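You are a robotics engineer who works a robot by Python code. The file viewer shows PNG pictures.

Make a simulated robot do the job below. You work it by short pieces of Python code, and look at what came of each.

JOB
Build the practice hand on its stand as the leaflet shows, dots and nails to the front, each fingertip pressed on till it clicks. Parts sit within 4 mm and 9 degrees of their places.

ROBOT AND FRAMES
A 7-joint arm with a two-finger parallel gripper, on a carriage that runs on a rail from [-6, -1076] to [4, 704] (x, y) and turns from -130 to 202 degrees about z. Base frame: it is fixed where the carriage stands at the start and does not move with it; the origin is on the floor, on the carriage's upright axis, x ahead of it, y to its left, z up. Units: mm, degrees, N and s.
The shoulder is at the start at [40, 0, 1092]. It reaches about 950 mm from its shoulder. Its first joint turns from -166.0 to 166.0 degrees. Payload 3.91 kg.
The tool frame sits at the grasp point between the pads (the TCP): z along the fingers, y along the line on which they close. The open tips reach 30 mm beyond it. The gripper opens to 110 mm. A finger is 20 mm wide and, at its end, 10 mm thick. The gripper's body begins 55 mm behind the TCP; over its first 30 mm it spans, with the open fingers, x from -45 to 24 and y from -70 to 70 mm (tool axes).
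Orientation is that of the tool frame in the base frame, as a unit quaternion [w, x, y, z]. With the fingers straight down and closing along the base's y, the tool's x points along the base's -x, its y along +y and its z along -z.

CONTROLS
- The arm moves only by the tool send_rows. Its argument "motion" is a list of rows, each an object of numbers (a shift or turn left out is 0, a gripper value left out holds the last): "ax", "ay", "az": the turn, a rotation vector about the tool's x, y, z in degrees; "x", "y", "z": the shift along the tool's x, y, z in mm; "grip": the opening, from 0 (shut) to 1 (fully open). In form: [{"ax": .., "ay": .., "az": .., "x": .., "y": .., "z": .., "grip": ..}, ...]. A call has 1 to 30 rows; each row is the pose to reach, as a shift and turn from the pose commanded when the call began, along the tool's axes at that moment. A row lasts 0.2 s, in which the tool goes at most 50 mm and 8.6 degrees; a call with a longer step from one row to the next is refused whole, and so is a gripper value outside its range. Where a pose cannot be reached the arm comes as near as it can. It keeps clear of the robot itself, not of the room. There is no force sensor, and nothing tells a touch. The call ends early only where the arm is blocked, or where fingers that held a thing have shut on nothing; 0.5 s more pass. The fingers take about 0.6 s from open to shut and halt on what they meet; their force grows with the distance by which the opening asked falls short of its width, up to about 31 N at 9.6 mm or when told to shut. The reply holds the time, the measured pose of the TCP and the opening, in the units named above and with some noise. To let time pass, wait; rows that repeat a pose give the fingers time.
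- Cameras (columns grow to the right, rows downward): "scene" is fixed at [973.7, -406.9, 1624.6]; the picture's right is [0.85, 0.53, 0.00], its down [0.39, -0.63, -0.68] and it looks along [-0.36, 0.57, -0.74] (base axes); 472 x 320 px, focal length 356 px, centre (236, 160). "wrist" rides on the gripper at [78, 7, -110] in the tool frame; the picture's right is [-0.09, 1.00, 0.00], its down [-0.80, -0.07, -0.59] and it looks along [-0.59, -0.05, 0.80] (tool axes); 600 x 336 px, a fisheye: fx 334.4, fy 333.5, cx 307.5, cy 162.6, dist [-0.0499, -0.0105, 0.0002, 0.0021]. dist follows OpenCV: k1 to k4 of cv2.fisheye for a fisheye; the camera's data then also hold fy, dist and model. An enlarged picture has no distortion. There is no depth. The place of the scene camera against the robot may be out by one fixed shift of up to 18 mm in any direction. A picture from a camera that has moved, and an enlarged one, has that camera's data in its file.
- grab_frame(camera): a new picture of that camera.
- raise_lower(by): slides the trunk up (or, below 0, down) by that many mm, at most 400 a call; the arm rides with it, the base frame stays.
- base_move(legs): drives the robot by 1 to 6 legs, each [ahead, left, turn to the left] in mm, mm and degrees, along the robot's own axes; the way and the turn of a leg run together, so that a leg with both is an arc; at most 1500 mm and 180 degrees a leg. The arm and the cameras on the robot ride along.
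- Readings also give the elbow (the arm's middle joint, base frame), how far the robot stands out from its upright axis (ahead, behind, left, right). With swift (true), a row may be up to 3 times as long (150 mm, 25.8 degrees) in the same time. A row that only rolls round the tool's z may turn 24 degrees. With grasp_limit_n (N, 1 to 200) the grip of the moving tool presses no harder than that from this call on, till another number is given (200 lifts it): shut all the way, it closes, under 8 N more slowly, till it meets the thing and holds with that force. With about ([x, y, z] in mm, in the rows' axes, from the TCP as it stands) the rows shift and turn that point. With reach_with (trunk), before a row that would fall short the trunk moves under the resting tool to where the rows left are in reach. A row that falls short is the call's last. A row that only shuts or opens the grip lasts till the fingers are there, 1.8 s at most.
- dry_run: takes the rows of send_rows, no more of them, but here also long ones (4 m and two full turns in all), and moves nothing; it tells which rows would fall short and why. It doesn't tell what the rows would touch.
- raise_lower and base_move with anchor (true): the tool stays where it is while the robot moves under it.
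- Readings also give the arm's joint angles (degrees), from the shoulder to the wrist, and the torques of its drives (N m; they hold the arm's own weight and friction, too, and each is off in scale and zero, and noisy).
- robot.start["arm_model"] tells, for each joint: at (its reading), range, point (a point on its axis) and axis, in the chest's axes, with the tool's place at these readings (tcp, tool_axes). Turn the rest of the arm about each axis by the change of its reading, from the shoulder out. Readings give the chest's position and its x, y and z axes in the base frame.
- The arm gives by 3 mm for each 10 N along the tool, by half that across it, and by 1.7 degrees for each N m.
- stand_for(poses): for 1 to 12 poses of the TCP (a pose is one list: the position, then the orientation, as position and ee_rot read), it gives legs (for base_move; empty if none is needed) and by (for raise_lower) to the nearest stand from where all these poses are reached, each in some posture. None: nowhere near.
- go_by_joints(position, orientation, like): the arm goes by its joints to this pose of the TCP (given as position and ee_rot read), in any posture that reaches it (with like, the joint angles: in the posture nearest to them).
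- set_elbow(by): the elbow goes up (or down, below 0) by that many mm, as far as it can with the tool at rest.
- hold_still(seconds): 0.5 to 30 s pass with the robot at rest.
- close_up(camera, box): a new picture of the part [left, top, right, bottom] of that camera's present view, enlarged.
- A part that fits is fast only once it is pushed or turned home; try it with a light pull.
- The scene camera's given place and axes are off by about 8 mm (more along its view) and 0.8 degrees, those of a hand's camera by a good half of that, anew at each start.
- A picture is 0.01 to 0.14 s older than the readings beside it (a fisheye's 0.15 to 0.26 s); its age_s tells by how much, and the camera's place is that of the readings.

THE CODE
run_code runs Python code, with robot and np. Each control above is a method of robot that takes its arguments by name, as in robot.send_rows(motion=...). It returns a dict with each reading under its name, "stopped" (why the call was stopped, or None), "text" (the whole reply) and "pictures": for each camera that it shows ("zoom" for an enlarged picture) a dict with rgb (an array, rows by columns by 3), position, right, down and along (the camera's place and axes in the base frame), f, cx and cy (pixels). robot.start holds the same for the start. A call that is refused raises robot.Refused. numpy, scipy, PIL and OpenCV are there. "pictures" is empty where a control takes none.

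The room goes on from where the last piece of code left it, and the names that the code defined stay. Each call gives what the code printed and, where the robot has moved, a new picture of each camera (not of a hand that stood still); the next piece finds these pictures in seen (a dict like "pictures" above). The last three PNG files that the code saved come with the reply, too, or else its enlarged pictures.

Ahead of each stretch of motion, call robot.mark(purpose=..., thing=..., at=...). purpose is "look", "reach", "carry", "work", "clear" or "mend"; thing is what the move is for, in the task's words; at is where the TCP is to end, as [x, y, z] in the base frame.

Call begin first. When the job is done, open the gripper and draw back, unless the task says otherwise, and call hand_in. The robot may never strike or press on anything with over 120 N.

Request:
begin()

```text
The code runs in /workdir/runs/start0.
clock: 0.0
position: [143.2, 360.9, 1061.2]
ee_rot: [0.0, 0.001, 1.0, 0.0]
grip_width: 109.8
joint angles: [-70.4, 5.6, 3.8, 124.1, -0.5, 50.3, 74.5]
joint torques: [-0.07, -9.24, 0.2, -9.09, 0.19, 0.06, 0.23]
elbow: [61.4, 70.2, 1464.6]
trunk travel left (down, up): [-537.0, 53.0]
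robot x, y, heading: [1.0, -2.0, -0.2]
stands out: [209.0, 209.0, 915.0, 1286.0]
chest position: [-0.7, -0.7, 1092.3]
chest axes: [[1.0, 0.0, 0.0], [0.0, 1.0, 0.0], [0.0, 0.0, 1.0]]
at 0 s; pictures: scene, wrist
```

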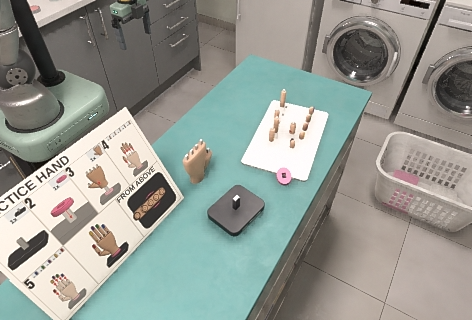

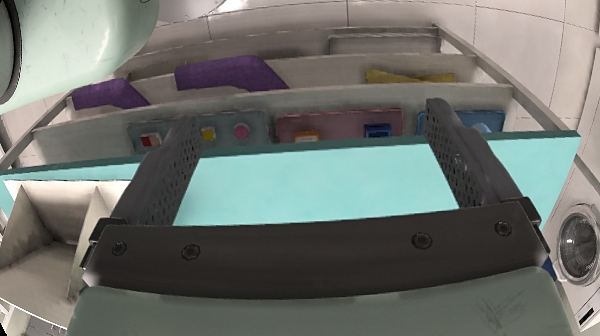

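```python
from PIL import Image
import cv2
def save(p,name):
    Image.fromarray(p['rgb'] if isinstance(p,dict) else p).save(name)
r=robot.close_up(camera='scene',box=[0,100,200,320]); save(r['pictures']['zoom'],'a.png'); print(r['pictures']['zoom']['rgb'].shape)
r=robot.close_up(camera='scene',box=[235,80,335,190]); save(r['pictures']['zoom'],'b.png')
r=robot.close_up(camera='scene',box=[170,130,280,245]); save(r['pictures']['zoom'],'c.png')
print({k:v for k,v in robot.start.items() if k!='pictures'})
print({k:v for k,v in r['pictures']['zoom'].items() if k!='rgb'})
print({k:v for k,v in robot.start['pictures']['wrist'].items() if k!='rgb'})
```

```text
(320, 472, 3)
{'stopped': None, 'text': 'clock: 0.0\nposition: [143.2, 360.9, 1061.2]\nee_rot: [0.0, 0.001, 1.0, 0.0]\ngrip_width: 109.8\njoint angles: [-70.4, 5.6, 3.8, 124.1, -0.5, 50.3, 74.5]\njoint torques: [-0.07, -9.24, 0.2, -9.09, 0.19, 0.06, 0.23]\nelbow: [61.4, 70.2, 1464.6]\ntrunk travel left (down, up): [-537.0, 53.0]\nrobot x, y, heading: [1.0, -2.0, -0.2]\nstands out: [209.0, 209.0, 915.0, 1286.0]\nchest position: [-0.7, -0.7, 1092.3]\nchest axes: [[1.0, 0.0, 0.0], [0.0, 1.0, 0.0], [0.0, 0.0, 1.0]]', 'clock': 0.0, 'position': [143.2, 360.9, 1061.2], 'ee_rot': [0.0, 0.001, 1.0, 0.0], 'grip_width': 109.8, 'joint angles': [-70.4, 5.6, 3.8, 124.1, -0.5, 50.3, 74.5], 'joint torques': [-0.07, -9.24, 0.2, -9.09, 0.19, 0.06, 0.23], 'elbow': [61.4, 70.2, 1464.6], 'trunk travel left (down, up)': [-537.0, 53.0], 'robot x, y, heading': [1.0, -2.0, -0.2], 'stands out': [209.0, 209.0, 915.0, 1286.0], 'chest position': [-0.7, -0.7, 1092.3], 'chest axes': [[1.0, 0.0, 0.0], [0.0, 1.0, 0.0], [0.0, 0.0, 1.0]], 'arm_model': {'at': [-70.36, 5.62, 3.81, 124.07, -0.49, 50.32, 74.47], 'range': [[-164.0, 164.0], [-84.0, 118.0], [-147.0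, 147.0], [2.0, 147.0], [-164.0, 164.0], [-115.0, 115.0], [-172.0, 172.0]], 'point': [[40.0, 0.0, -160.0], [40.0, 0.0, 0.0], [43.8, 10.5, 113.5], [62.8, 71.3, 374.5], [93.3, 179.8, 330.0], [143.7, 361.4, 173.7], [143.7, 361.4, 103.7]], 'axis': [[0.0, 0.0, -1.0], [-0.9418, 0.3361, 0.0], [0.0329, 0.0923, 0.9952], [-0.962, 0.273, 0.0065], [0.2061, 0.7416, -0.6384], [-0.9635, 0.2678, 0.0], [0.0, 0.0, -1.0]], 'slides': [False, False, False, False, False, False, False], 'tcp': [143.7, 361.4, -31.3], 'tool_axes': [[-1.0, 0.0, 0.0], [0.0, 1.0, 0.0], [0.0, 0.0, -1.0]]}}
{'position': array([ 973.7, -406.9, 1624.6]), 'right': array([0.8495, 0.5276, 0.    ]), 'down': array([ 0.3886, -0.6256, -0.6764]), 'along': array([-0.3569,  0.5746, -0.7365]), 'f': 989.1, 'cx': 266.6, 'cy': 83.5, 'age_s': 0.021}
{'position': array([  65.8,  369.6, 1170.7]), 'right': array([ 8.89e-02,  9.96e-01, -1.00e-04]), 'down': array([ 0.8011, -0.0715,  0.5942]), 'along': array([ 0.5919, -0.0529, -0.8043]), 'f': 334.4, 'cx': 307.5, 'cy': 162.6, 'fy': 333.5, 'dist': array([-0.0499, -0.0105,  0.0002,  0.0021]), 'model': 'fisheye', 'age_s': 0.202}
at 0 s; pictures: a.png, b.png, c.png
```

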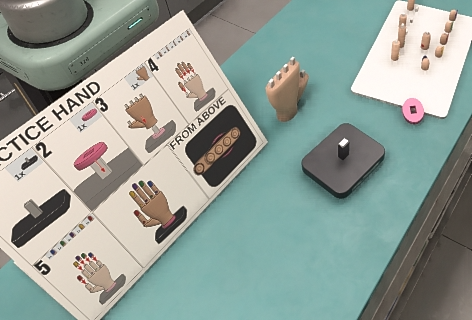

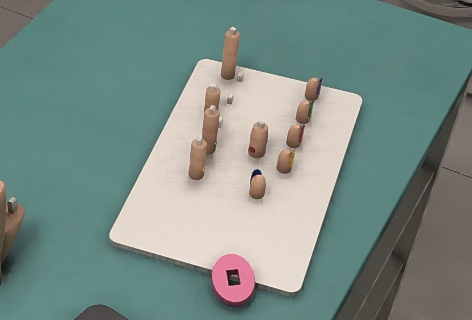

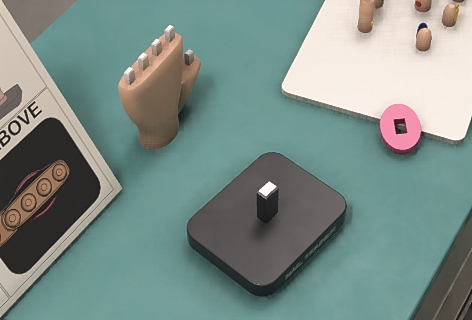

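```python
def zoom(box,name=None,cam='scene',s=2):
    r=robot.close_up(camera=cam,box=box); p=r['pictures']['zoom']
    if name: Image.fromarray(cv2.resize(p['rgb'],None,fx=s,fy=s,interpolation=cv2.INTER_CUBIC)).save(name)
    return p
zoom([0,165,100,270],'a.png');zoom([65,115,165,215],'b.png');zoom([15,235,115,320],'c.png')
```

```text
at 0 s; pictures: a.png, b.png, c.png
```

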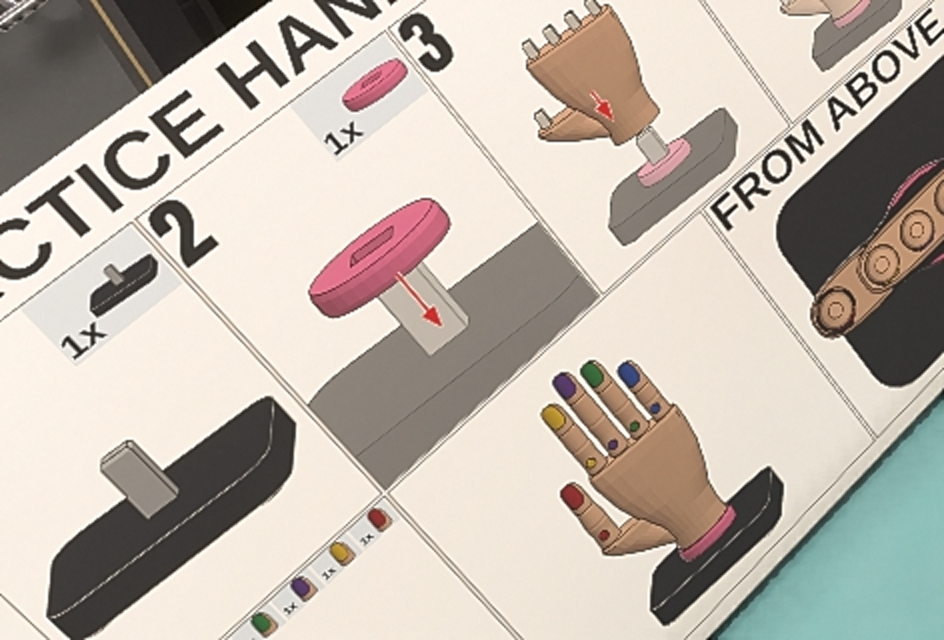

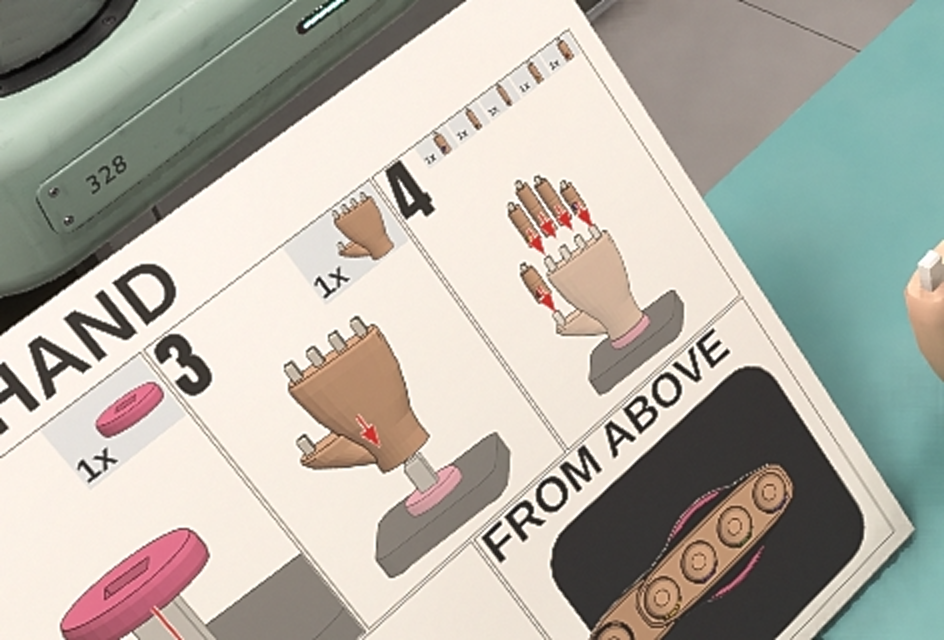

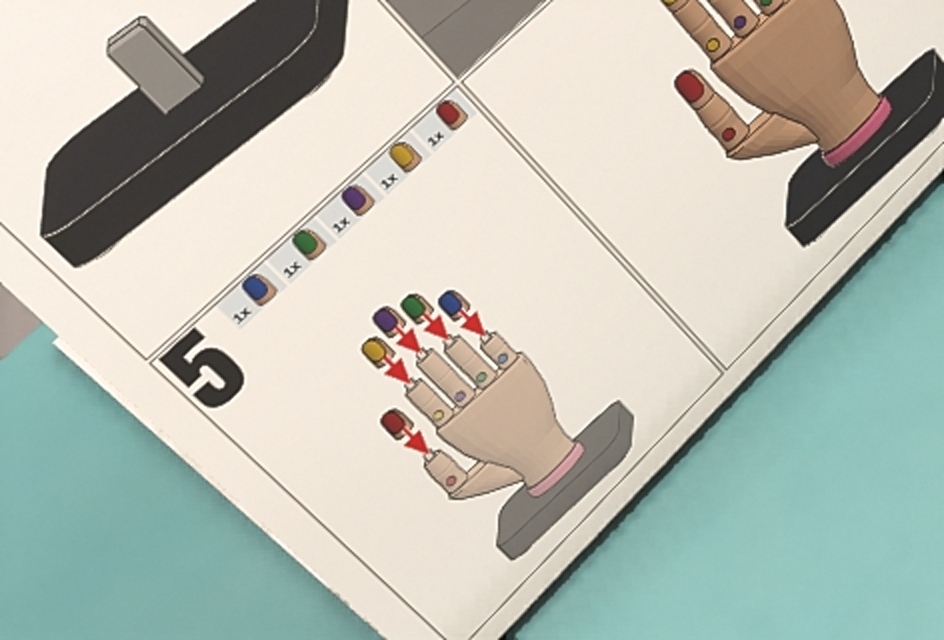

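```python
Z={}
Z['tray1']=zoom([256,83,326,153],'a.png');Z['stand']=zoom([196,182,276,238],'b.png');Z['palm']=zoom([165,133,243,186],'c.png')
for k in Z: print(k,Z[k]['f'],Z[k]['cx'],Z[k]['cy'])
```

```text
tray1 1625.0 -15.4 352.0
stand 2031.2 236.0 -125.7
palm 2146.2 429.2 163.0
at 0 s; pictures: a.png, b.png, c.png
```

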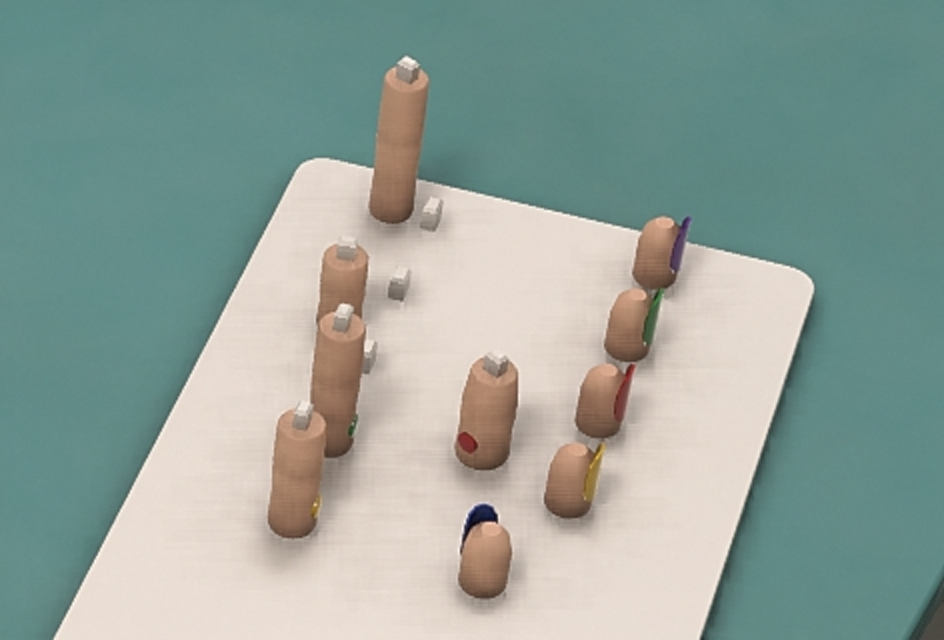

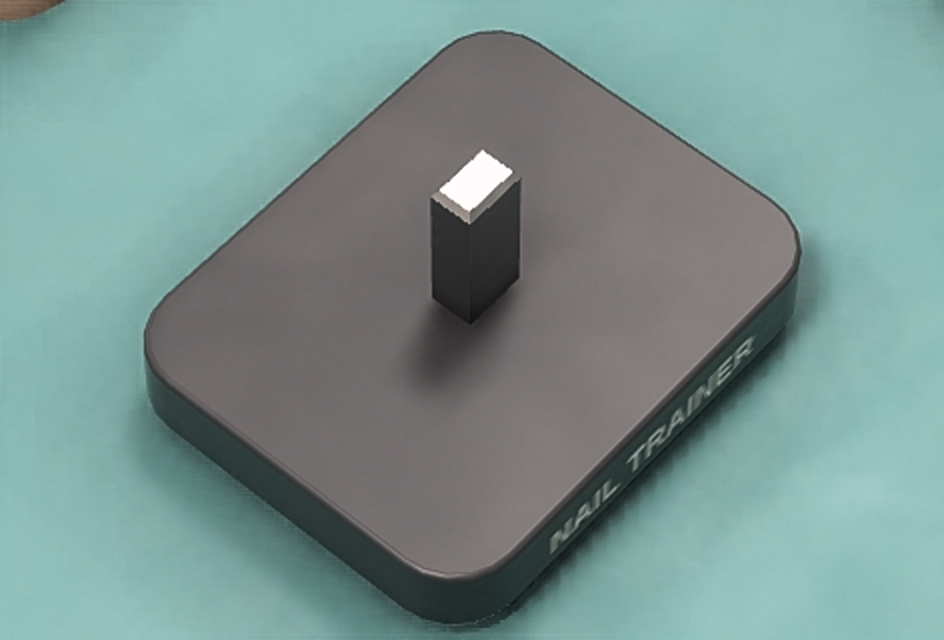

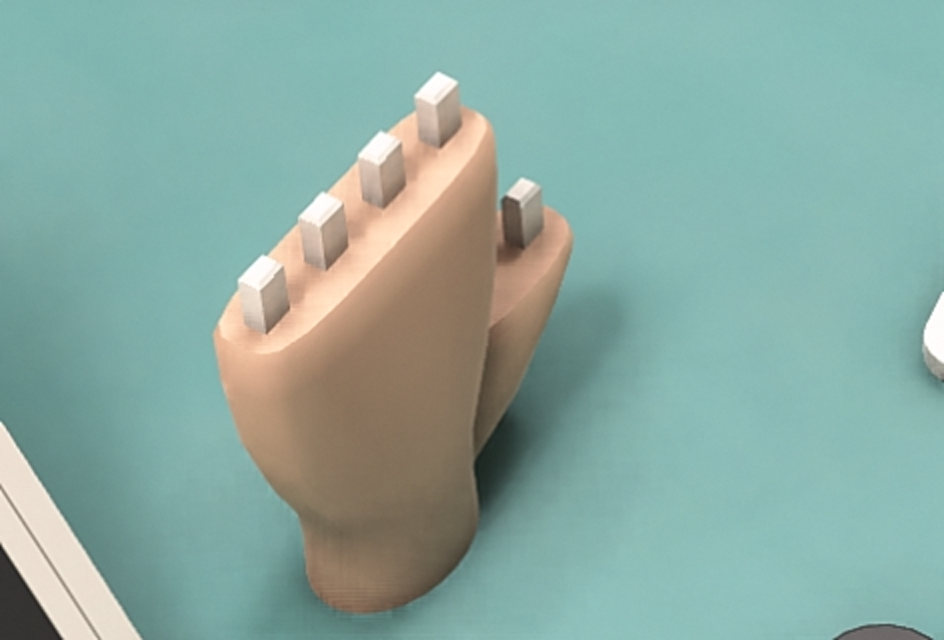

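```python
Z['ring']=zoom([245,150,323,203],'a.png');Z['above']=zoom([112,165,190,235],'b.png');Z['tray2']=zoom([252,100,330,153],'c.png')
```

```text
at 0 s; pictures: a.png, b.png, c.png
```

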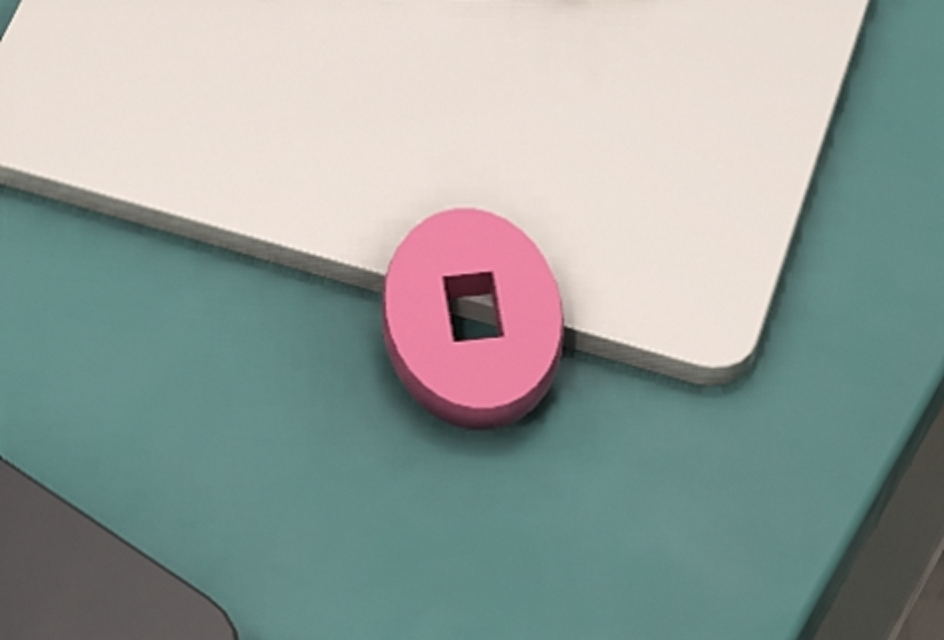

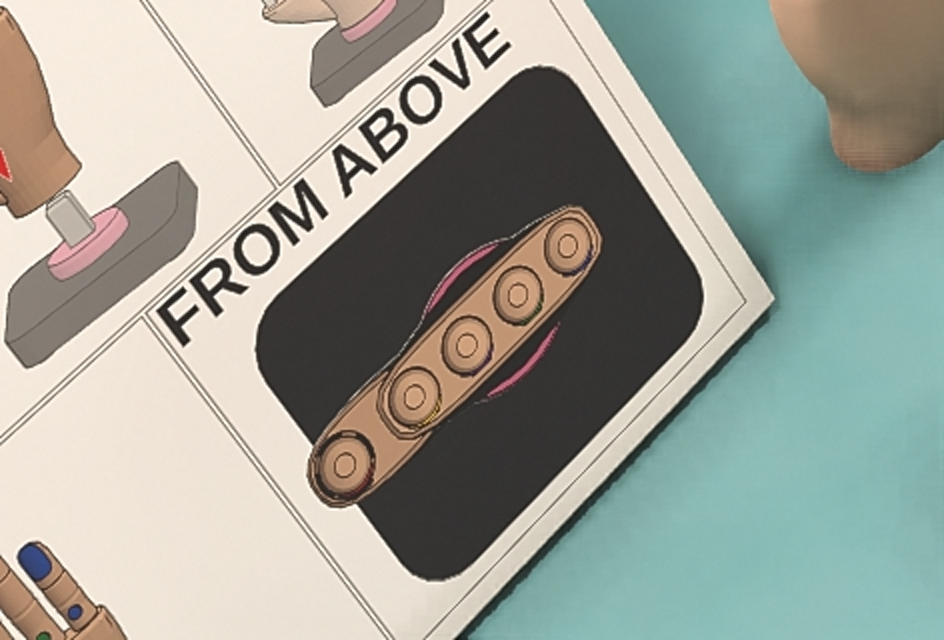

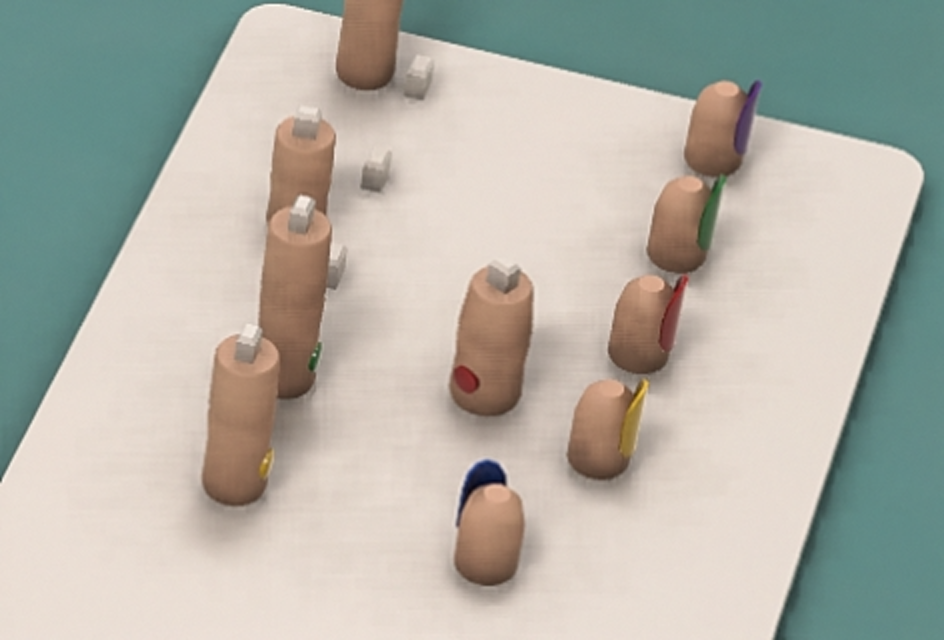

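```python
Z['c1']=zoom([215,35,293,88],'a.png');Z['c2']=zoom([500,100,600,170],'b.png',cam='wrist');Z['c3']=zoom([0,120,200,330],'c.png',cam='wrist')
for k in ['c2','c3']: print({a:b for a,b in Z[k].items() if a!='rgb'},Z[k]['rgb'].shape)
```

```text
{'position': array([  65.8,  369.6, 1170.7]), 'right': array([ 8.89e-02,  9.96e-01, -1.00e-04]), 'down': array([ 0.8011, -0.0715,  0.5942]), 'along': array([ 0.5919, -0.0529, -0.8043]), 'f': 879.5, 'cx': -584.5, 'cy': 412.4, 'age_s': 0.202} (600, 600, 3)
{'position': array([  65.8,  369.6, 1170.7]), 'right': array([ 8.89e-02,  9.96e-01, -1.00e-04]), 'down': array([ 0.8011, -0.0715,  0.5942]), 'along': array([ 0.5919, -0.0529, -0.8043]), 'f': 255.2, 'cx': 547.0, 'cy': 52.6, 'age_s': 0.202} (600, 600, 3)
at 0 s; pictures: a.png, b.png, c.png
```

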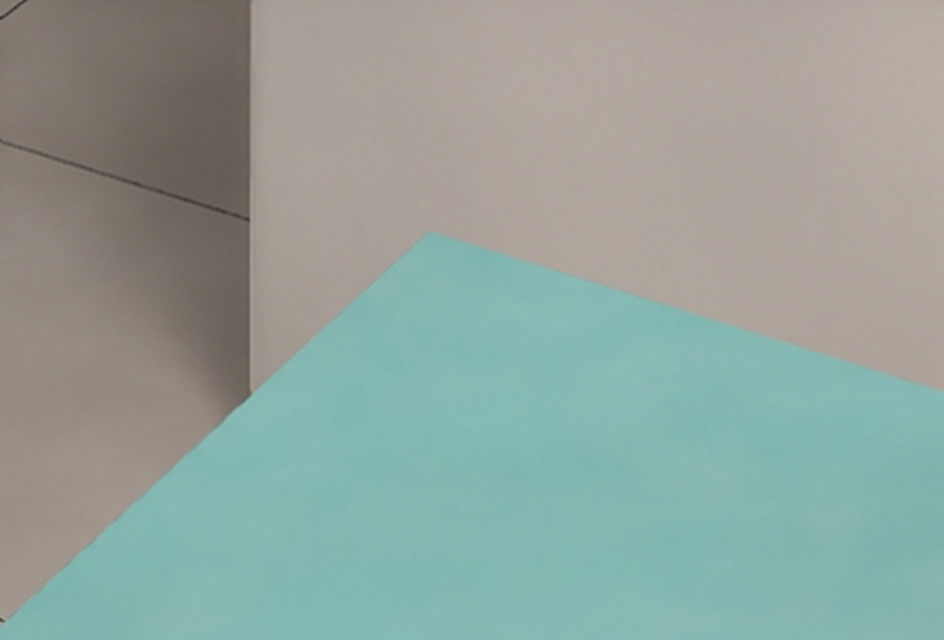

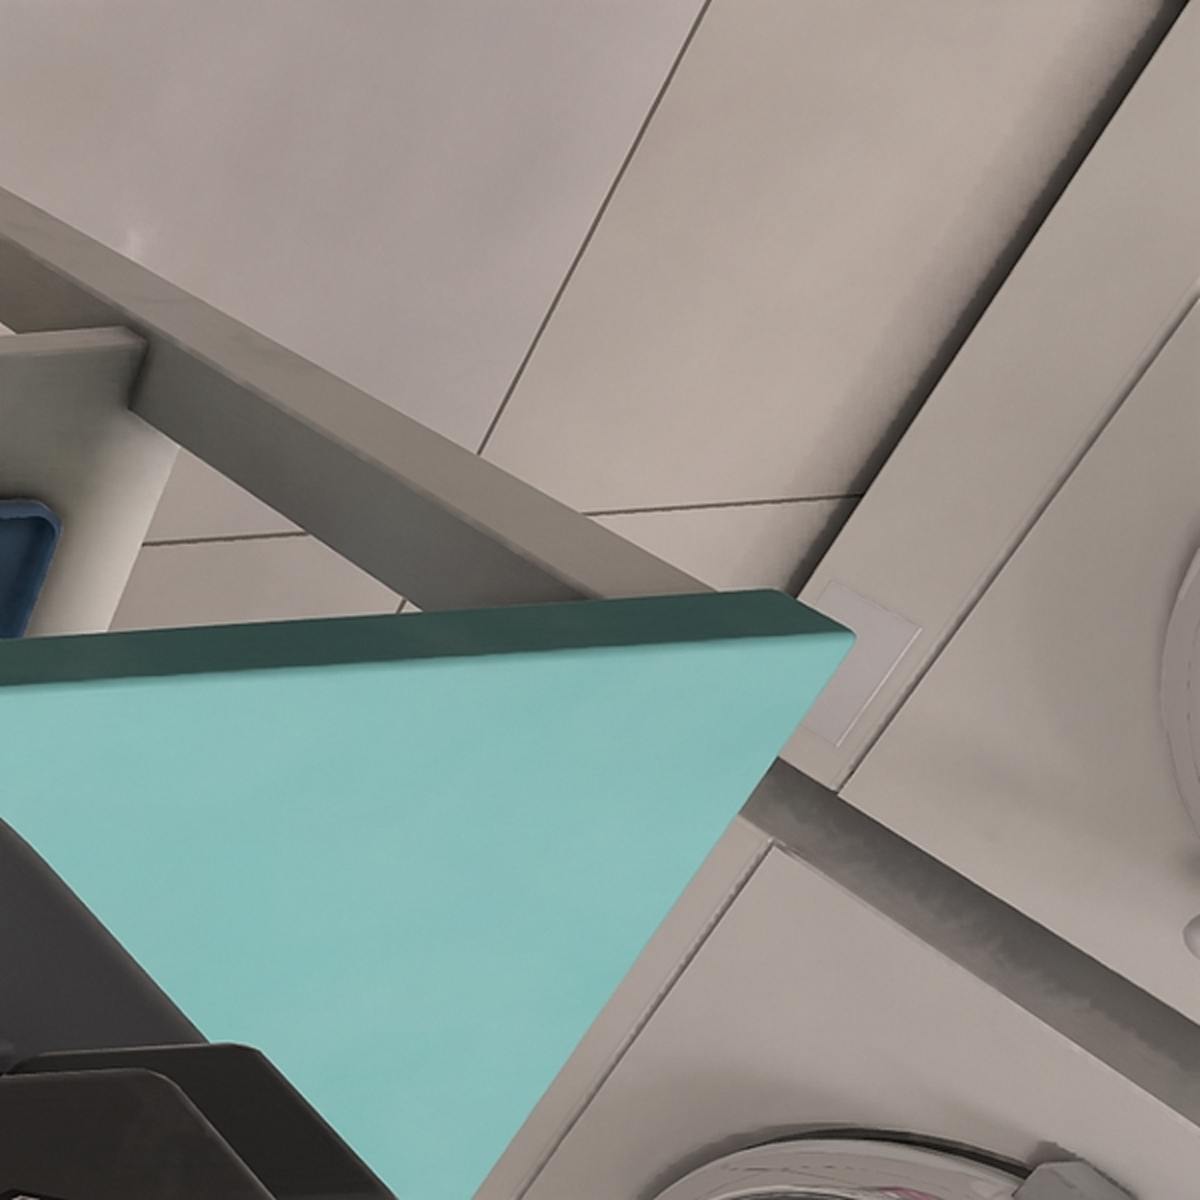

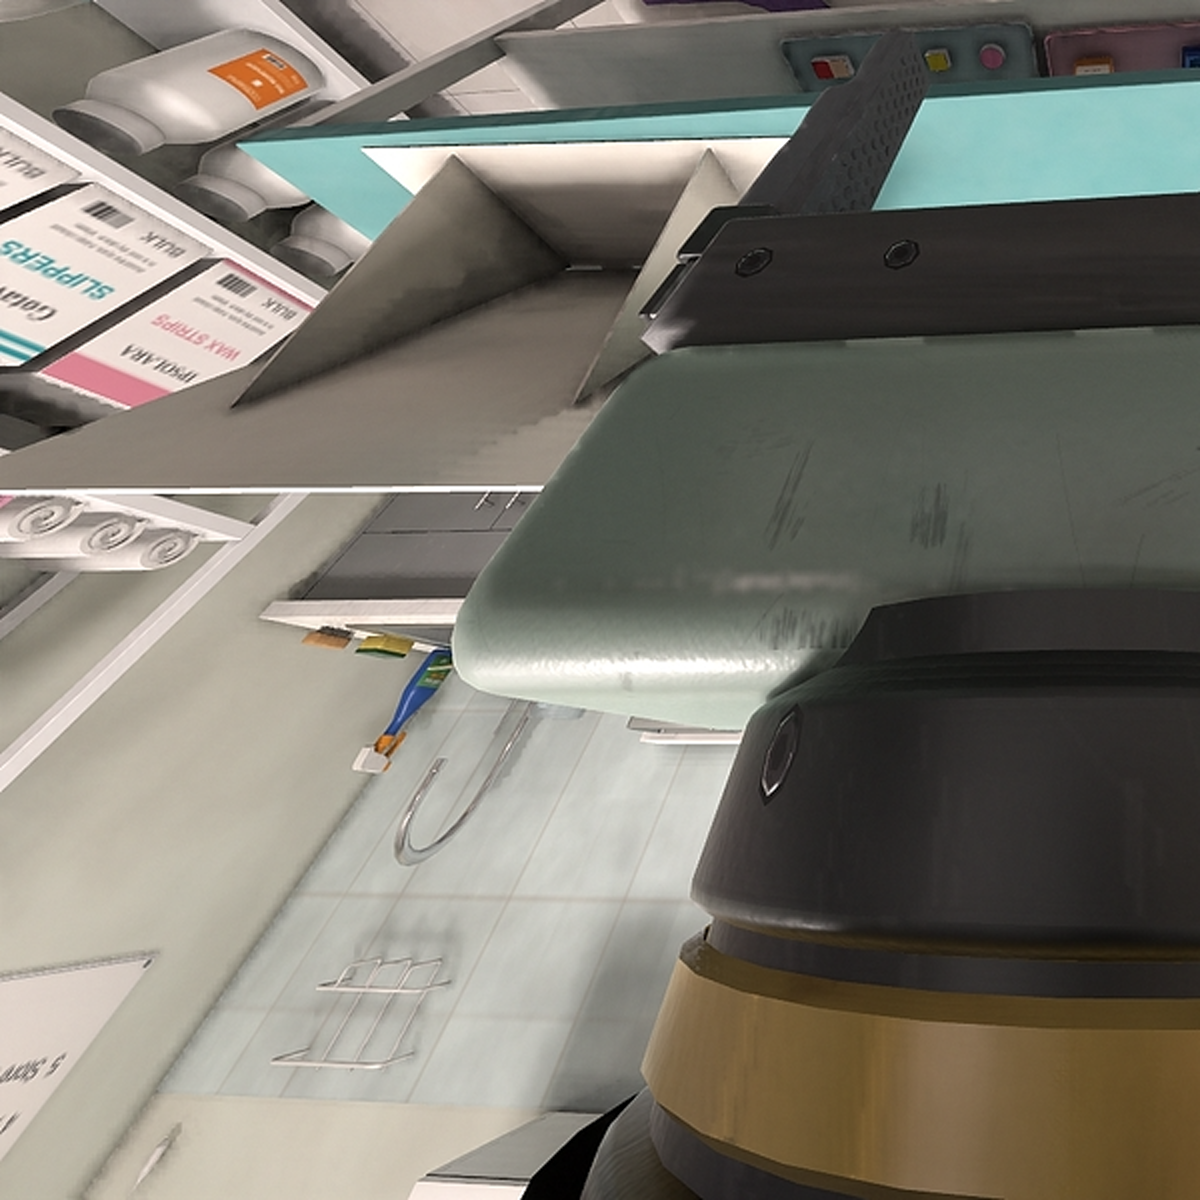

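```python
from scipy.spatial.transform import Rotation as Rot, Slerp
from scipy.optimize import least_squares
np.set_printoptions(precision=2,suppress=True,linewidth=150)
def ray(p,u,v,s=1):
    u=(u+0.5)/s-0.5; v=(v+0.5)/s-0.5
    if p.get('model')=='fisheye':
        K=np.array([[p['f'],0,p['cx']],[0,p['fy'],p['cy']],[0,0,1.]])
        x,y=cv2.fisheye.undistortPoints(np.array([[[u,v]]],float),K,np.array(p['dist'],float))[0,0]
    else:
        x=(u-p['cx'])/p['f']; y=(v-p['cy'])/p['f']
    d=np.array(p['right'])*x+np.array(p['down'])*y+np.array(p['along'])
    return np.array(p['position'],float),d/np.linalg.norm(d)
def onz(p,u,v,z,s=1):
    o,d=ray(p,u,v,s); return o+d*(z-o[2])/d[2]
def tri(rs):
    A=np.zeros((3,3));b=np.zeros(3)
    for o,d in rs:
        M=np.eye(3)-np.outer(d,d);A+=M;b+=M@o
    X=np.linalg.solve(A,b)
    return X,[round(float(np.linalg.norm(np.cross(X-o,d))),2) for o,d in rs]
X,e=tri([ray(Z['c1'],430,232,2),ray(Z['c2'],857,632,2)]);print(X,e)
zt=X[2]
S0=robot.start['pictures']['scene']
for n,uv in dict(c2=(371,92),edge=(245,320),leafBR=(184,197),leafBL=(62,320)).items(): print(n,onz(S0,*uv,zt))
def height(p,base,uv,s=2):
    o,d=ray(p,*uv,s); t=np.dot(base[:2]-o[:2],d[:2])/np.dot(d[:2],d[:2]); return o+t*d
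b=onz(Z['stand'],470,322,zt+20,2);print('post',b,height(Z['stand'],b,(470,222)),onz(Z['stand'],433,298,zt+20,2),onz(Z['stand'],519,279,zt+20,2))
print('palm',onz(Z['palm'],392,545,zt,2))
print('ring',onz(Z['ring'],473,306,zt+14,2))
for n,uv,tp in [('purple',(391,205),(407,76)),('green',(333,440),(341,323)),('yellow',(292,520),(301,421)),('red',(483,448),(495,369)),('tb',(484,578),(490,529)),('ty',(568,497),(577,450)),('tr',(598,418),(609,370)),('tg',(627,343),(637,296)),('tp',(654,272),(665,223))]:
    b=onz(Z['tray1'],*uv,zt+6,2);print(n,b,height(Z['tray1'],b,tp))
```

```text
[304.6  797.74 816.29] [12.98, 12.98]
c2 [829.06 784.19 816.29]
edge [ 849.07 -168.98  816.29]
leafBR [532.21  26.17 816.29]
leafBL [ 509.5  -379.88  816.29]
post [686.93  53.69 836.29] [686.95  53.7  875.77] [675.99  54.86 836.29] [690.3   70.1  836.29]
palm [523.35 102.   816.29]
ring [739.88 235.29 830.29]
purple [584.93 530.63 822.29] [585.07 530.68 883.78]
green [628.07 398.99 822.29] [626.45 398.3  877.62]
yellow [634.99 354.43 822.29] [634.66 354.28 869.5 ]
red [676.08 423.82 822.29] [675.92 423.76 860.19]
tb [705.28 364.08 822.29] [704.62 363.85 845.92]
ty [712.95 416.65 822.29] [713.01 416.67 845.1 ]
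tr [704.72 460.46 822.29] [705.31 460.64 845.7 ]
tg [696.68 504.16 822.29] [696.94 504.24 845.16]
tp [688.57 547.38 822.29] [688.99 547.51 846.2 ]
at 0 s; pictures: none, as the robot has not moved
```

```python
Z['g0']=zoom([95,0,173,55],'a.png');Z['fl']=zoom([110,100,230,230],'b.png',cam='wrist',s=1.5);Z['fr']=zoom([410,90,530,220],'c.png',cam='wrist',s=1.5)
def proj(p,X,s=1):
    X=np.atleast_2d(X)-np.array(p['position'])
    c=np.stack([X@np.array(p['right']),X@np.array(p['down']),X@np.array(p['along'])],1)
    if p.get('model')=='fisheye':
        r=np.hypot(c[:,0],c[:,1]); th=np.arctan2(r,c[:,2]);k=p['dist']
        td=th*(1+k[0]*th**2+k[1]*th**4+k[2]*th**6+k[3]*th**8)
        uv=np.stack([p['f']*td*c[:,0]/r+p['cx'],p['fy']*td*c[:,1]/r+p['cy']],1)
    else:
        uv=np.stack([p['f']*c[:,0]/c[:,2]+p['cx'],p['f']*c[:,1]/c[:,2]+p['cy']],1)
    return (uv+0.5)*s-0.5
def q2R(q): return Rot.from_quat([q[1],q[2],q[3],q[0]]).as_matrix()
P0=np.array(robot.start['position']);R0=q2R(robot.start['ee_rot'])
pts=np.array([[x,y,30] for y in(-64.9,-54.9,54.9,64.9) for x in (-10,10)])
W=P0+pts@R0.T
print(np.c_[pts,proj(Z['g0'],W,2),proj(Z['fl'],W,1.5),proj(Z['fr'],W,1.5)])
for i in range(5):
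    r=robot.grab_frame(camera='wrist'); print({k:v for k,v in r.items() if k not in('pictures',)}, r['pictures']['wrist']['position'])
```

```text
[[  -10.     -64.9     30.     469.18   559.04   601.98   343.7  -1235.46   421.55]
 [   10.     -64.9     30.     415.13   538.96   522.98   138.04 -1306.61   236.35]
 [  -10.     -54.9     30.     494.39   542.93   714.92   335.34 -1133.76   414.02]
 [   10.     -54.9     30.     440.45   523.04   644.26   128.36 -1197.39   227.62]
 [  -10.      54.9     30.     755.33   376.09  2002.5    239.98    25.77   328.15]
 [   10.      54.9     30.     702.66   358.23  2030.99    17.61    51.43   127.89]
 [  -10.      64.9     30.     777.75   361.76  2124.28   230.97   135.44   320.03]
 [   10.      64.9     30.     725.19   344.07  2162.53     7.11   169.89   118.43]]
{'stopped': None, 'text': 'taken', 'taken': ''} [  65.8  369.6 1170.7]
{'stopped': None, 'text': 'taken', 'taken': ''} [  65.8  369.6 1170.7]
{'stopped': None, 'text': 'taken', 'taken': ''} [  65.8  369.6 1170.7]
{'stopped': None, 'text': 'taken', 'taken': ''} [  65.8  369.6 1170.7]
{'stopped': None, 'text': 'taken', 'taken': ''} [  65.8  369.6 1170.7]
at 0 s; pictures: a.png, b.png, c.png
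```

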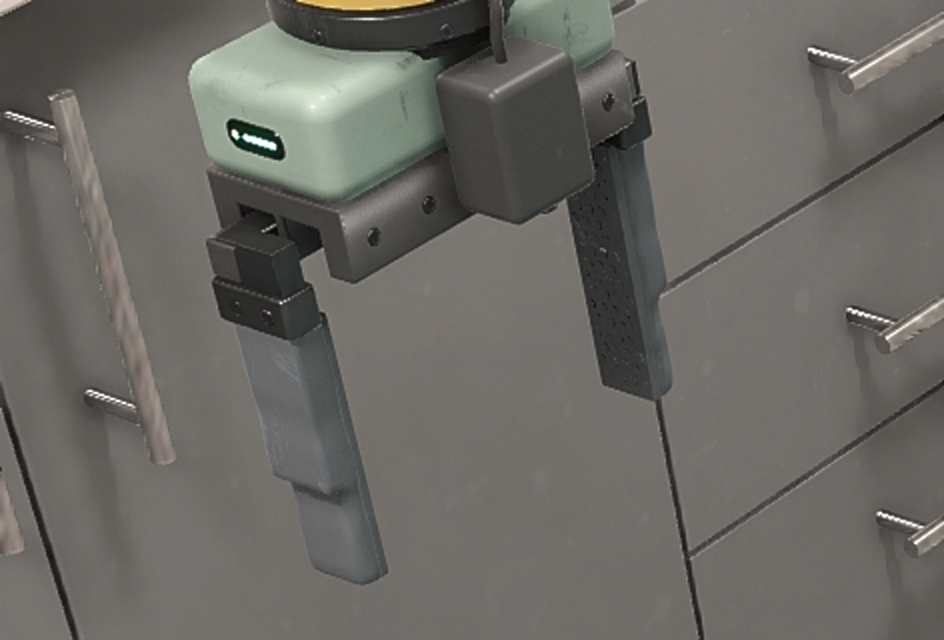

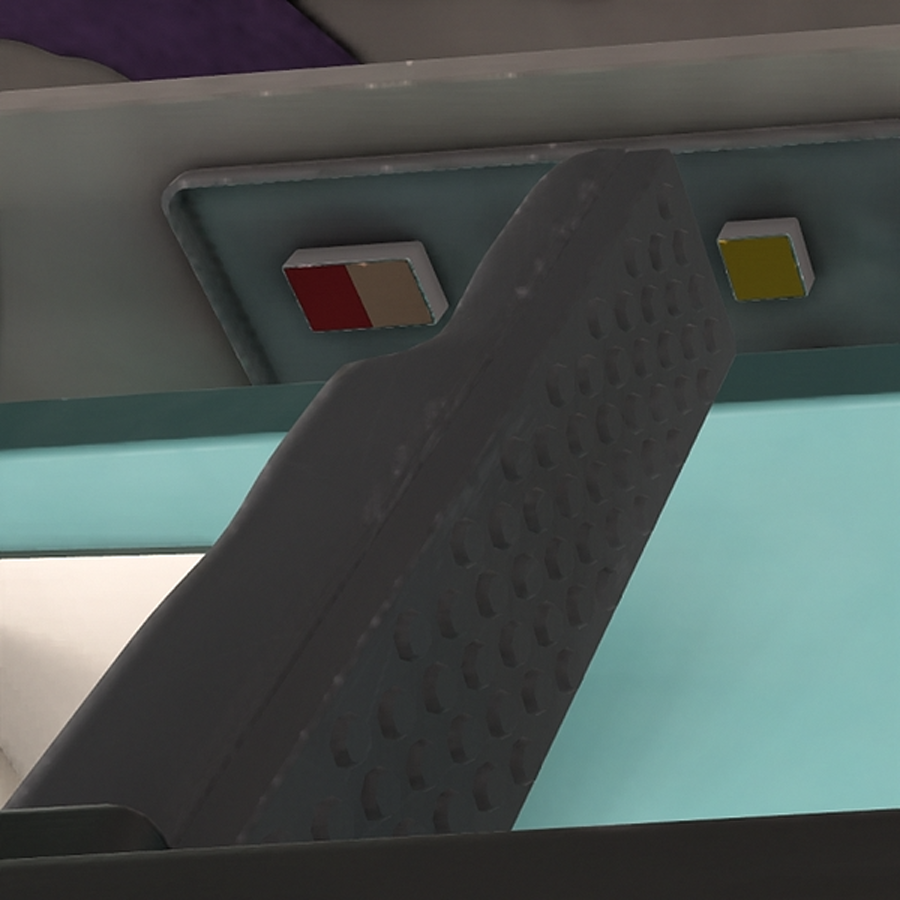

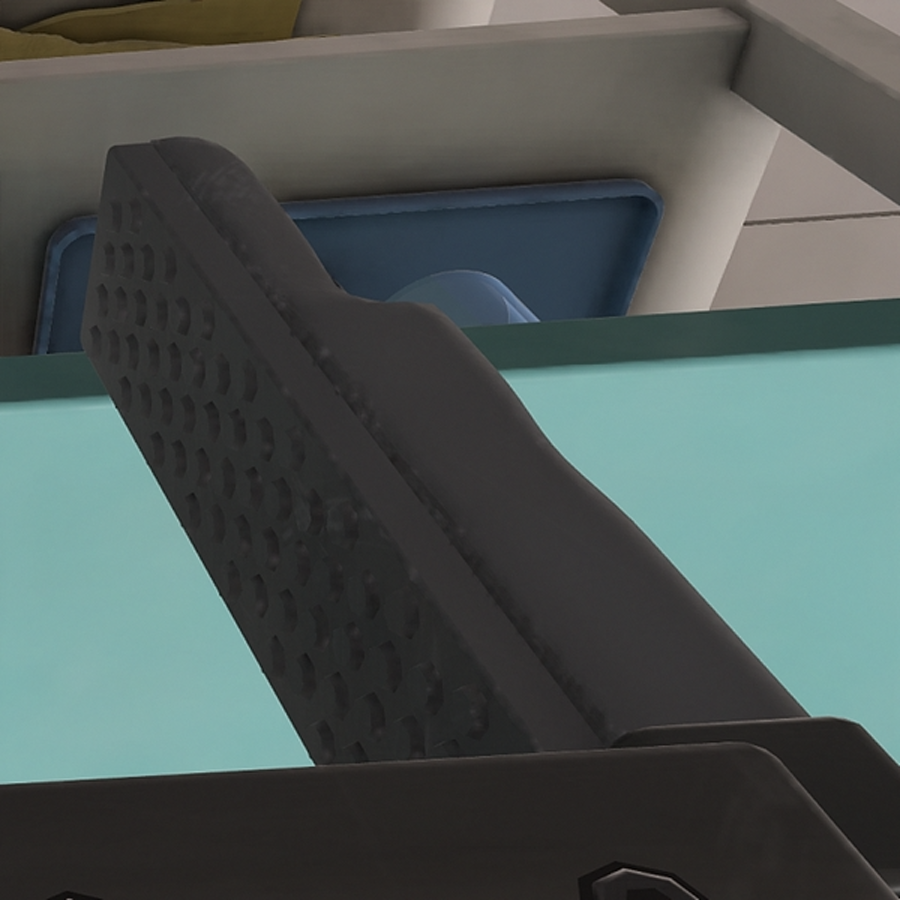

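```python
# --- bundle adjustment of camera errors ---
W0=robot.start['pictures']['wrist']
def camR(p): 
    M=np.stack([p['right'],p['down'],p['along']],1); u,_,vt=np.linalg.svd(M); return u@vt
print(R0.T@camR(W0), R0.T@(W0['position']-P0))
RC=R0.T@camR(W0); TC=R0.T@(W0['position']-P0)
CAL=dict(s=np.zeros(6),w=np.zeros(6))
def iswrist(p): return np.linalg.norm(np.array(p['position'])-S0['position'])>5
def cor(p,cal=None):
    cal=cal or CAL
    c=cal['w'] if iswrist(p) else cal['s']
    R=camR(p); q={k:v for k,v in p.items()}
    q['position']=np.array(p['position'])+R@c[:3]
    R2=R@Rot.from_rotvec(np.radians(c[3:])).as_matrix()
    q['right'],q['down'],q['along']=R2.T
    return q
def toolpose(p):
    R=camR(p)@RC.T; return np.array(p['position'])-R@TC,R
def meta(p): return {k:v for k,v in p.items() if k!='rgb'}
OBS=[]  # (name or xyz, picture, u, v, s, sigma_mm)
def obs(n,p,u,v,s=2,sg=0.4): OBS.append((n,meta(p),u,v,s,sg))
tw=lambda x,y,z:P0+R0@np.array([x,y,z])
obs(tw(10,-54.9,30),Z['fl'],669,150,1.5,.3);obs(tw(-10,-54.9,30),Z['fl'],736,354,1.5,.3)
obs(tw(10,54.9,30),Z['fr'],109,146,1.5,.3);obs(tw(-10,54.9,30),Z['fr'],81,347,1.5,.3)
obs(tw(-10,-54.9,30),Z['g0'],387,572,2,1);obs(tw(10,54.9,30),Z['g0'],603,384,2,1);obs(tw(-10,54.9,30),Z['g0'],653,400,2,1)
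obs('corner',Z['c1'],430,232,2,1.5);obs('corner',Z['c2'],857,632,2,1.5)
PT={}
def bundle(verbose=True):
    names=sorted({o[0] for o in OBS if isinstance(o[0],str)})
    names=[n for n in names if sum(1 for o in OBS if isinstance(o[0],str) and o[0]==n)>1]
    use=[o for o in OBS if not isinstance(o[0],str) or o[0] in names]
    x0=[CAL['s'],CAL['w']]+[tri([ray(cor(o[1]),*o[2:5]) for o in use if isinstance(o[0],str) and o[0]==n])[0] for n in names]
    pre=[]
    for n,p,u,v,s,sg in use:
        R=camR(p); o,d=ray(p,u,v,s); pre.append((n,iswrist(p),o,R,R.T@d,sg))
    def res(x,raw=False):
        out=[]; Rs=Rot.from_rotvec(np.radians(x[3:6])).as_matrix(); Rw=Rot.from_rotvec(np.radians(x[9:12])).as_matrix()
        for n,w,o,R,dc,sg in pre:
            X=x[12+3*names.index(n):15+3*names.index(n)] if isinstance(n,str) else n
            oo=o+R@(x[6:9] if w else x[:3]); d=R@((Rw if w else Rs)@dc)
            e=(X-oo)-d*np.dot(X-oo,d); out.append(e if raw else e/sg)
        if raw: return out
        return np.concatenate(out+[x[:3]/14,x[3:6]/0.6,x[6:9]/3.5,x[9:12]/0.35])
    sol=least_squares(res,np.concatenate(x0))
    x=sol.x; CAL['s']=x[:6];CAL['w']=x[6:12]
    sd=np.sqrt(np.diag(np.linalg.inv(sol.jac.T@sol.jac)))
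    for i,n in enumerate(names): PT[n]=x[12+3*i:15+3*i]
    if verbose:
        print('scene',x[:6],'+-',sd[:6]);print('wrist',x[6:12],'+-',sd[6:12])
        rr=res(x,True)
        print('fixed',[round(float(np.linalg.norm(e)),2) for e,o in zip(rr,use) if not isinstance(o[0],str)])
        for i,n in enumerate(names): print(n,PT[n],sd[12+3*i:15+3*i],[round(float(np.linalg.norm(e)),2) for e,o in zip(rr,use) if isinstance(o[0],str) and o[0]==n])
bundle()
zt=PT['corner'][2]
print('post',onz(cor(Z['stand']),476,300,zt+20,2));print('palm',onz(cor(Z['palm']),392,545,zt,2));print('ring',onz(cor(Z['ring']),473,306,zt+14,2))
for n,uv in [('purple',(391,205)),('tp',(654,272)),('tb',(484,578))]: print(n,onz(cor(Z['tray1']),*uv,zt+6,2))
b=onz(cor(S0),184,197,zt);print('leaflet',b)
o,d=ray(cor(S0),125,107);print(o+d*(b[1]-o[1])/d[1])
```

```text
[[-0.09 -0.8  -0.59]
 [ 1.   -0.07 -0.05]
 [ 0.   -0.59  0.8 ]] [  77.42    8.55 -109.5 ]
scene [15.24 -7.03  5.92  0.1   0.52  0.21] +- [ 9.57  8.67 11.07  0.36  0.39  0.41]
wrist [-3.01 -2.23  4.19 -0.02 -0.11 -0.1 ] +- [0.88 0.9  0.45 0.33 0.28 0.14]
fixed [0.28, 0.34, 0.17, 0.22, 0.45, 0.5, 0.52]
corner [318.92 825.   802.14] [2.66 5.25 4.08] [0.06, 0.06]
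post [693.59  90.29 822.14]
palm [529.71 134.54 802.14]
ring [751.09 269.44 816.14]
purple [595.39 572.93 808.14]
tp [701.27 589.51 808.14]
tb [716.89 401.45 808.14]
leaflet [538.2   57.05 802.14]
[ 391.37   57.05 1068.18]
at 0 s; pictures: none, as the robot has not moved
```

```python
RD=np.diag([-1.,1,-1])
def Rpsi(psi): return Rot.from_euler('z',psi,degrees=True).as_matrix()@RD
def R2q(R):
    q=Rot.from_matrix(R).as_quat(); return [q[3],q[0],q[1],q[2]]
poses=[[751,269,835]+R2q(Rpsi(120)),[751,269,950]+R2q(Rpsi(120)),[693,90,1080]+R2q(Rpsi(78)),[680,25,1050]+R2q(Rpsi(78)),[701,590,845]+R2q(Rpsi(100)),[701,590,1000]+R2q(Rpsi(100)),[530,134,900]+R2q(Rpsi(-100)),[693,90,850]+R2q(Rpsi(78))]
print(robot.stand_for(poses=poses)['text'])
for by in (250,280,300,320):
    print(by,[round(np.linalg.norm(np.array(p[:3])+[0,0,205]-[40,by,1092])) for p in poses])
```

```text
legs: None
by: None
250 [713, 714, 699, 698, 745, 752, 504, 673]
280 [713, 714, 707, 708, 731, 739, 511, 681]
300 [714, 714, 713, 715, 723, 731, 518, 687]
320 [715, 716, 719, 723, 715, 723, 524, 693]
at 0 s; pictures: scene, wrist
```

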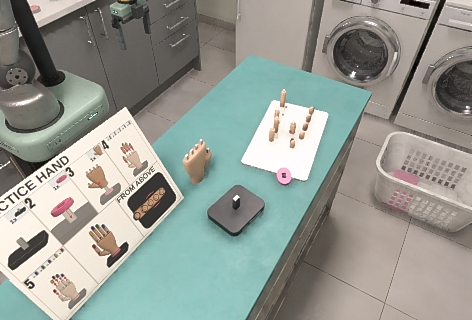

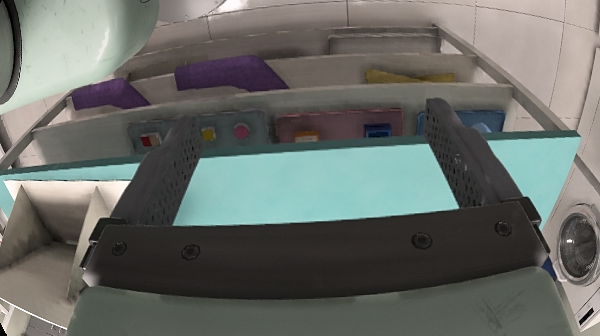

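```python
CP=np.array([143.2,361.2,1061.0]);CR=Rpsi(0)
def row(P,R,g=None,P0_=None,R0_=None):
    P0_=CP if P0_ is None else P0_; R0_=CR if R0_ is None else R0_
    d=R0_.T@(np.array(P,float)-P0_); a=np.degrees(Rot.from_matrix(R0_.T@R).as_rotvec())
    r=dict(x=float(d[0]),y=float(d[1]),z=float(d[2]),ax=float(a[0]),ay=float(a[1]),az=float(a[2]))
    if g is not None: r['grip']=float(np.clip(g/110,0,1))
    return r
for p in poses:
    print(np.array(p[:3]),robot.stand_for(poses=[p])['text'].replace('\n',' '))
    print('   ',robot.dry_run(motion=[row([450,100,1050],Rpsi(0)),row(np.array(p[:3])-[0,320,0],q2R(p[3:]))])['text'])
```

```text
[751 269 835] legs: None by: None
    every row is in reach
[751 269 950] legs: None by: None
    every row is in reach
[ 693   90 1080] legs: [] by: 0.0
    every row is in reach
[ 680   25 1050] legs: [] by: 0.0
    every row is in reach
[701 590 845] legs: [[3.1, 519.2, 0.0]] by: 0.0
    every row is in reach
[ 701  590 1000] legs: [[3.1, 519.2, 0.0]] by: 0.0
    every row is in reach
[530 134 900] legs: [] by: 0.0
    every row is in reach
[693  90 850] legs: [] by: 0.0
    every row is in reach
at 0 s; pictures: scene, wrist
```

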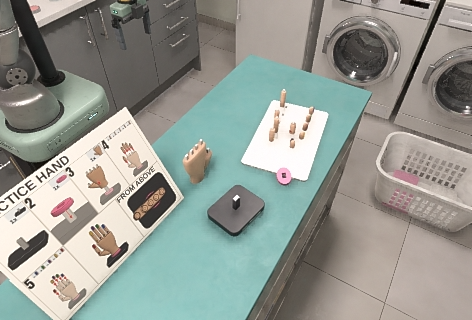

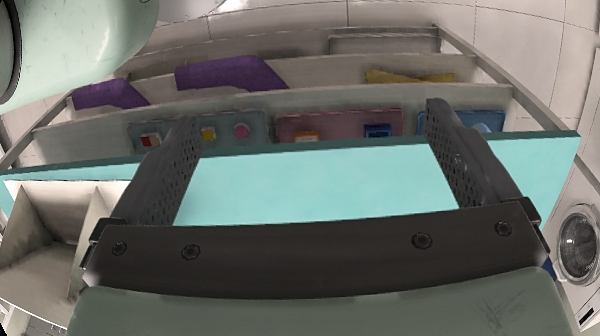

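```python
robot.mark(purpose='reach',thing='pink wrist ring',at=[145,681,1061])
r=robot.base_move(legs=[[1.8,320,0]]);print(r['text'])
print(toolpose(r['pictures']['wrist']))
```

```text
clock: 2.3
position: [146.2, 681.4, 1060.6]
ee_rot: [0.0, 0.002, 1.0, 0.0]
grip_width: 109.8
joint angles: [-70.4, 5.6, 3.8, 124.1, -0.5, 50.3, 74.5]
joint torques: [0.04, -9.11, 0.41, -8.98, 0.21, 0.01, 0.19]
elbow: [64.7, 388.0, 1466.4]
trunk travel left (down, up): [-537.0, 53.0]
robot x, y, heading: [2.3, 321.1, 0.1]
stands out: [209.0, 209.0, 596.0, 1605.0]
chest position: [2.4, 319.8, 1091.6]
chest axes: [[1.0, -0.0016, 0.0], [0.0016, 1.0, -0.0001], [0.0, 0.0001, 1.0]]
Traceback (most recent call last):
  File "code11", line 3, in <module>
    print(toolpose(r['pictures']['wrist']))
                   ~~~~~~~~~~~~~^^^^^^^^^
KeyError: 'wrist'
at 2 s; pictures: scene, wrist
```

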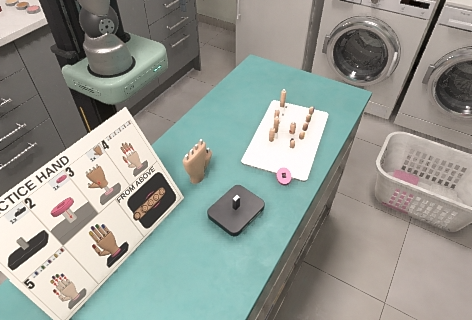

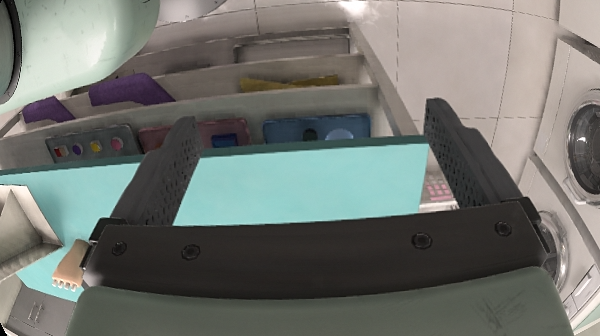

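```python
print(meta(seen['wrist']));print(toolpose(seen['wrist']))
Z['c4']=zoom([390,110,470,190],'a.png',cam='wrist',s=1)
print(proj(cor(Z['c4']),PT['corner']))
```

```text
{'position': array([  67.6,  687.8, 1169.8]), 'right': array([0.09, 1.  , 0.  ]), 'down': array([ 0.8 , -0.07,  0.6 ]), 'along': array([ 0.59, -0.05, -0.8 ]), 'f': 334.4, 'cx': 307.5, 'cy': 162.6, 'fy': 333.5, 'dist': array([-0.05, -0.01,  0.  ,  0.  ]), 'model': 'fisheye', 'age_s': 0.21}
(array([ 145.15,  679.14, 1060.4 ]), array([[-1.,  0.,  0.],
       [ 0.,  1.,  0.],
       [-0.,  0., -1.]]))
[[255.45 266.88]]
at 2 s; pictures: a.png
```

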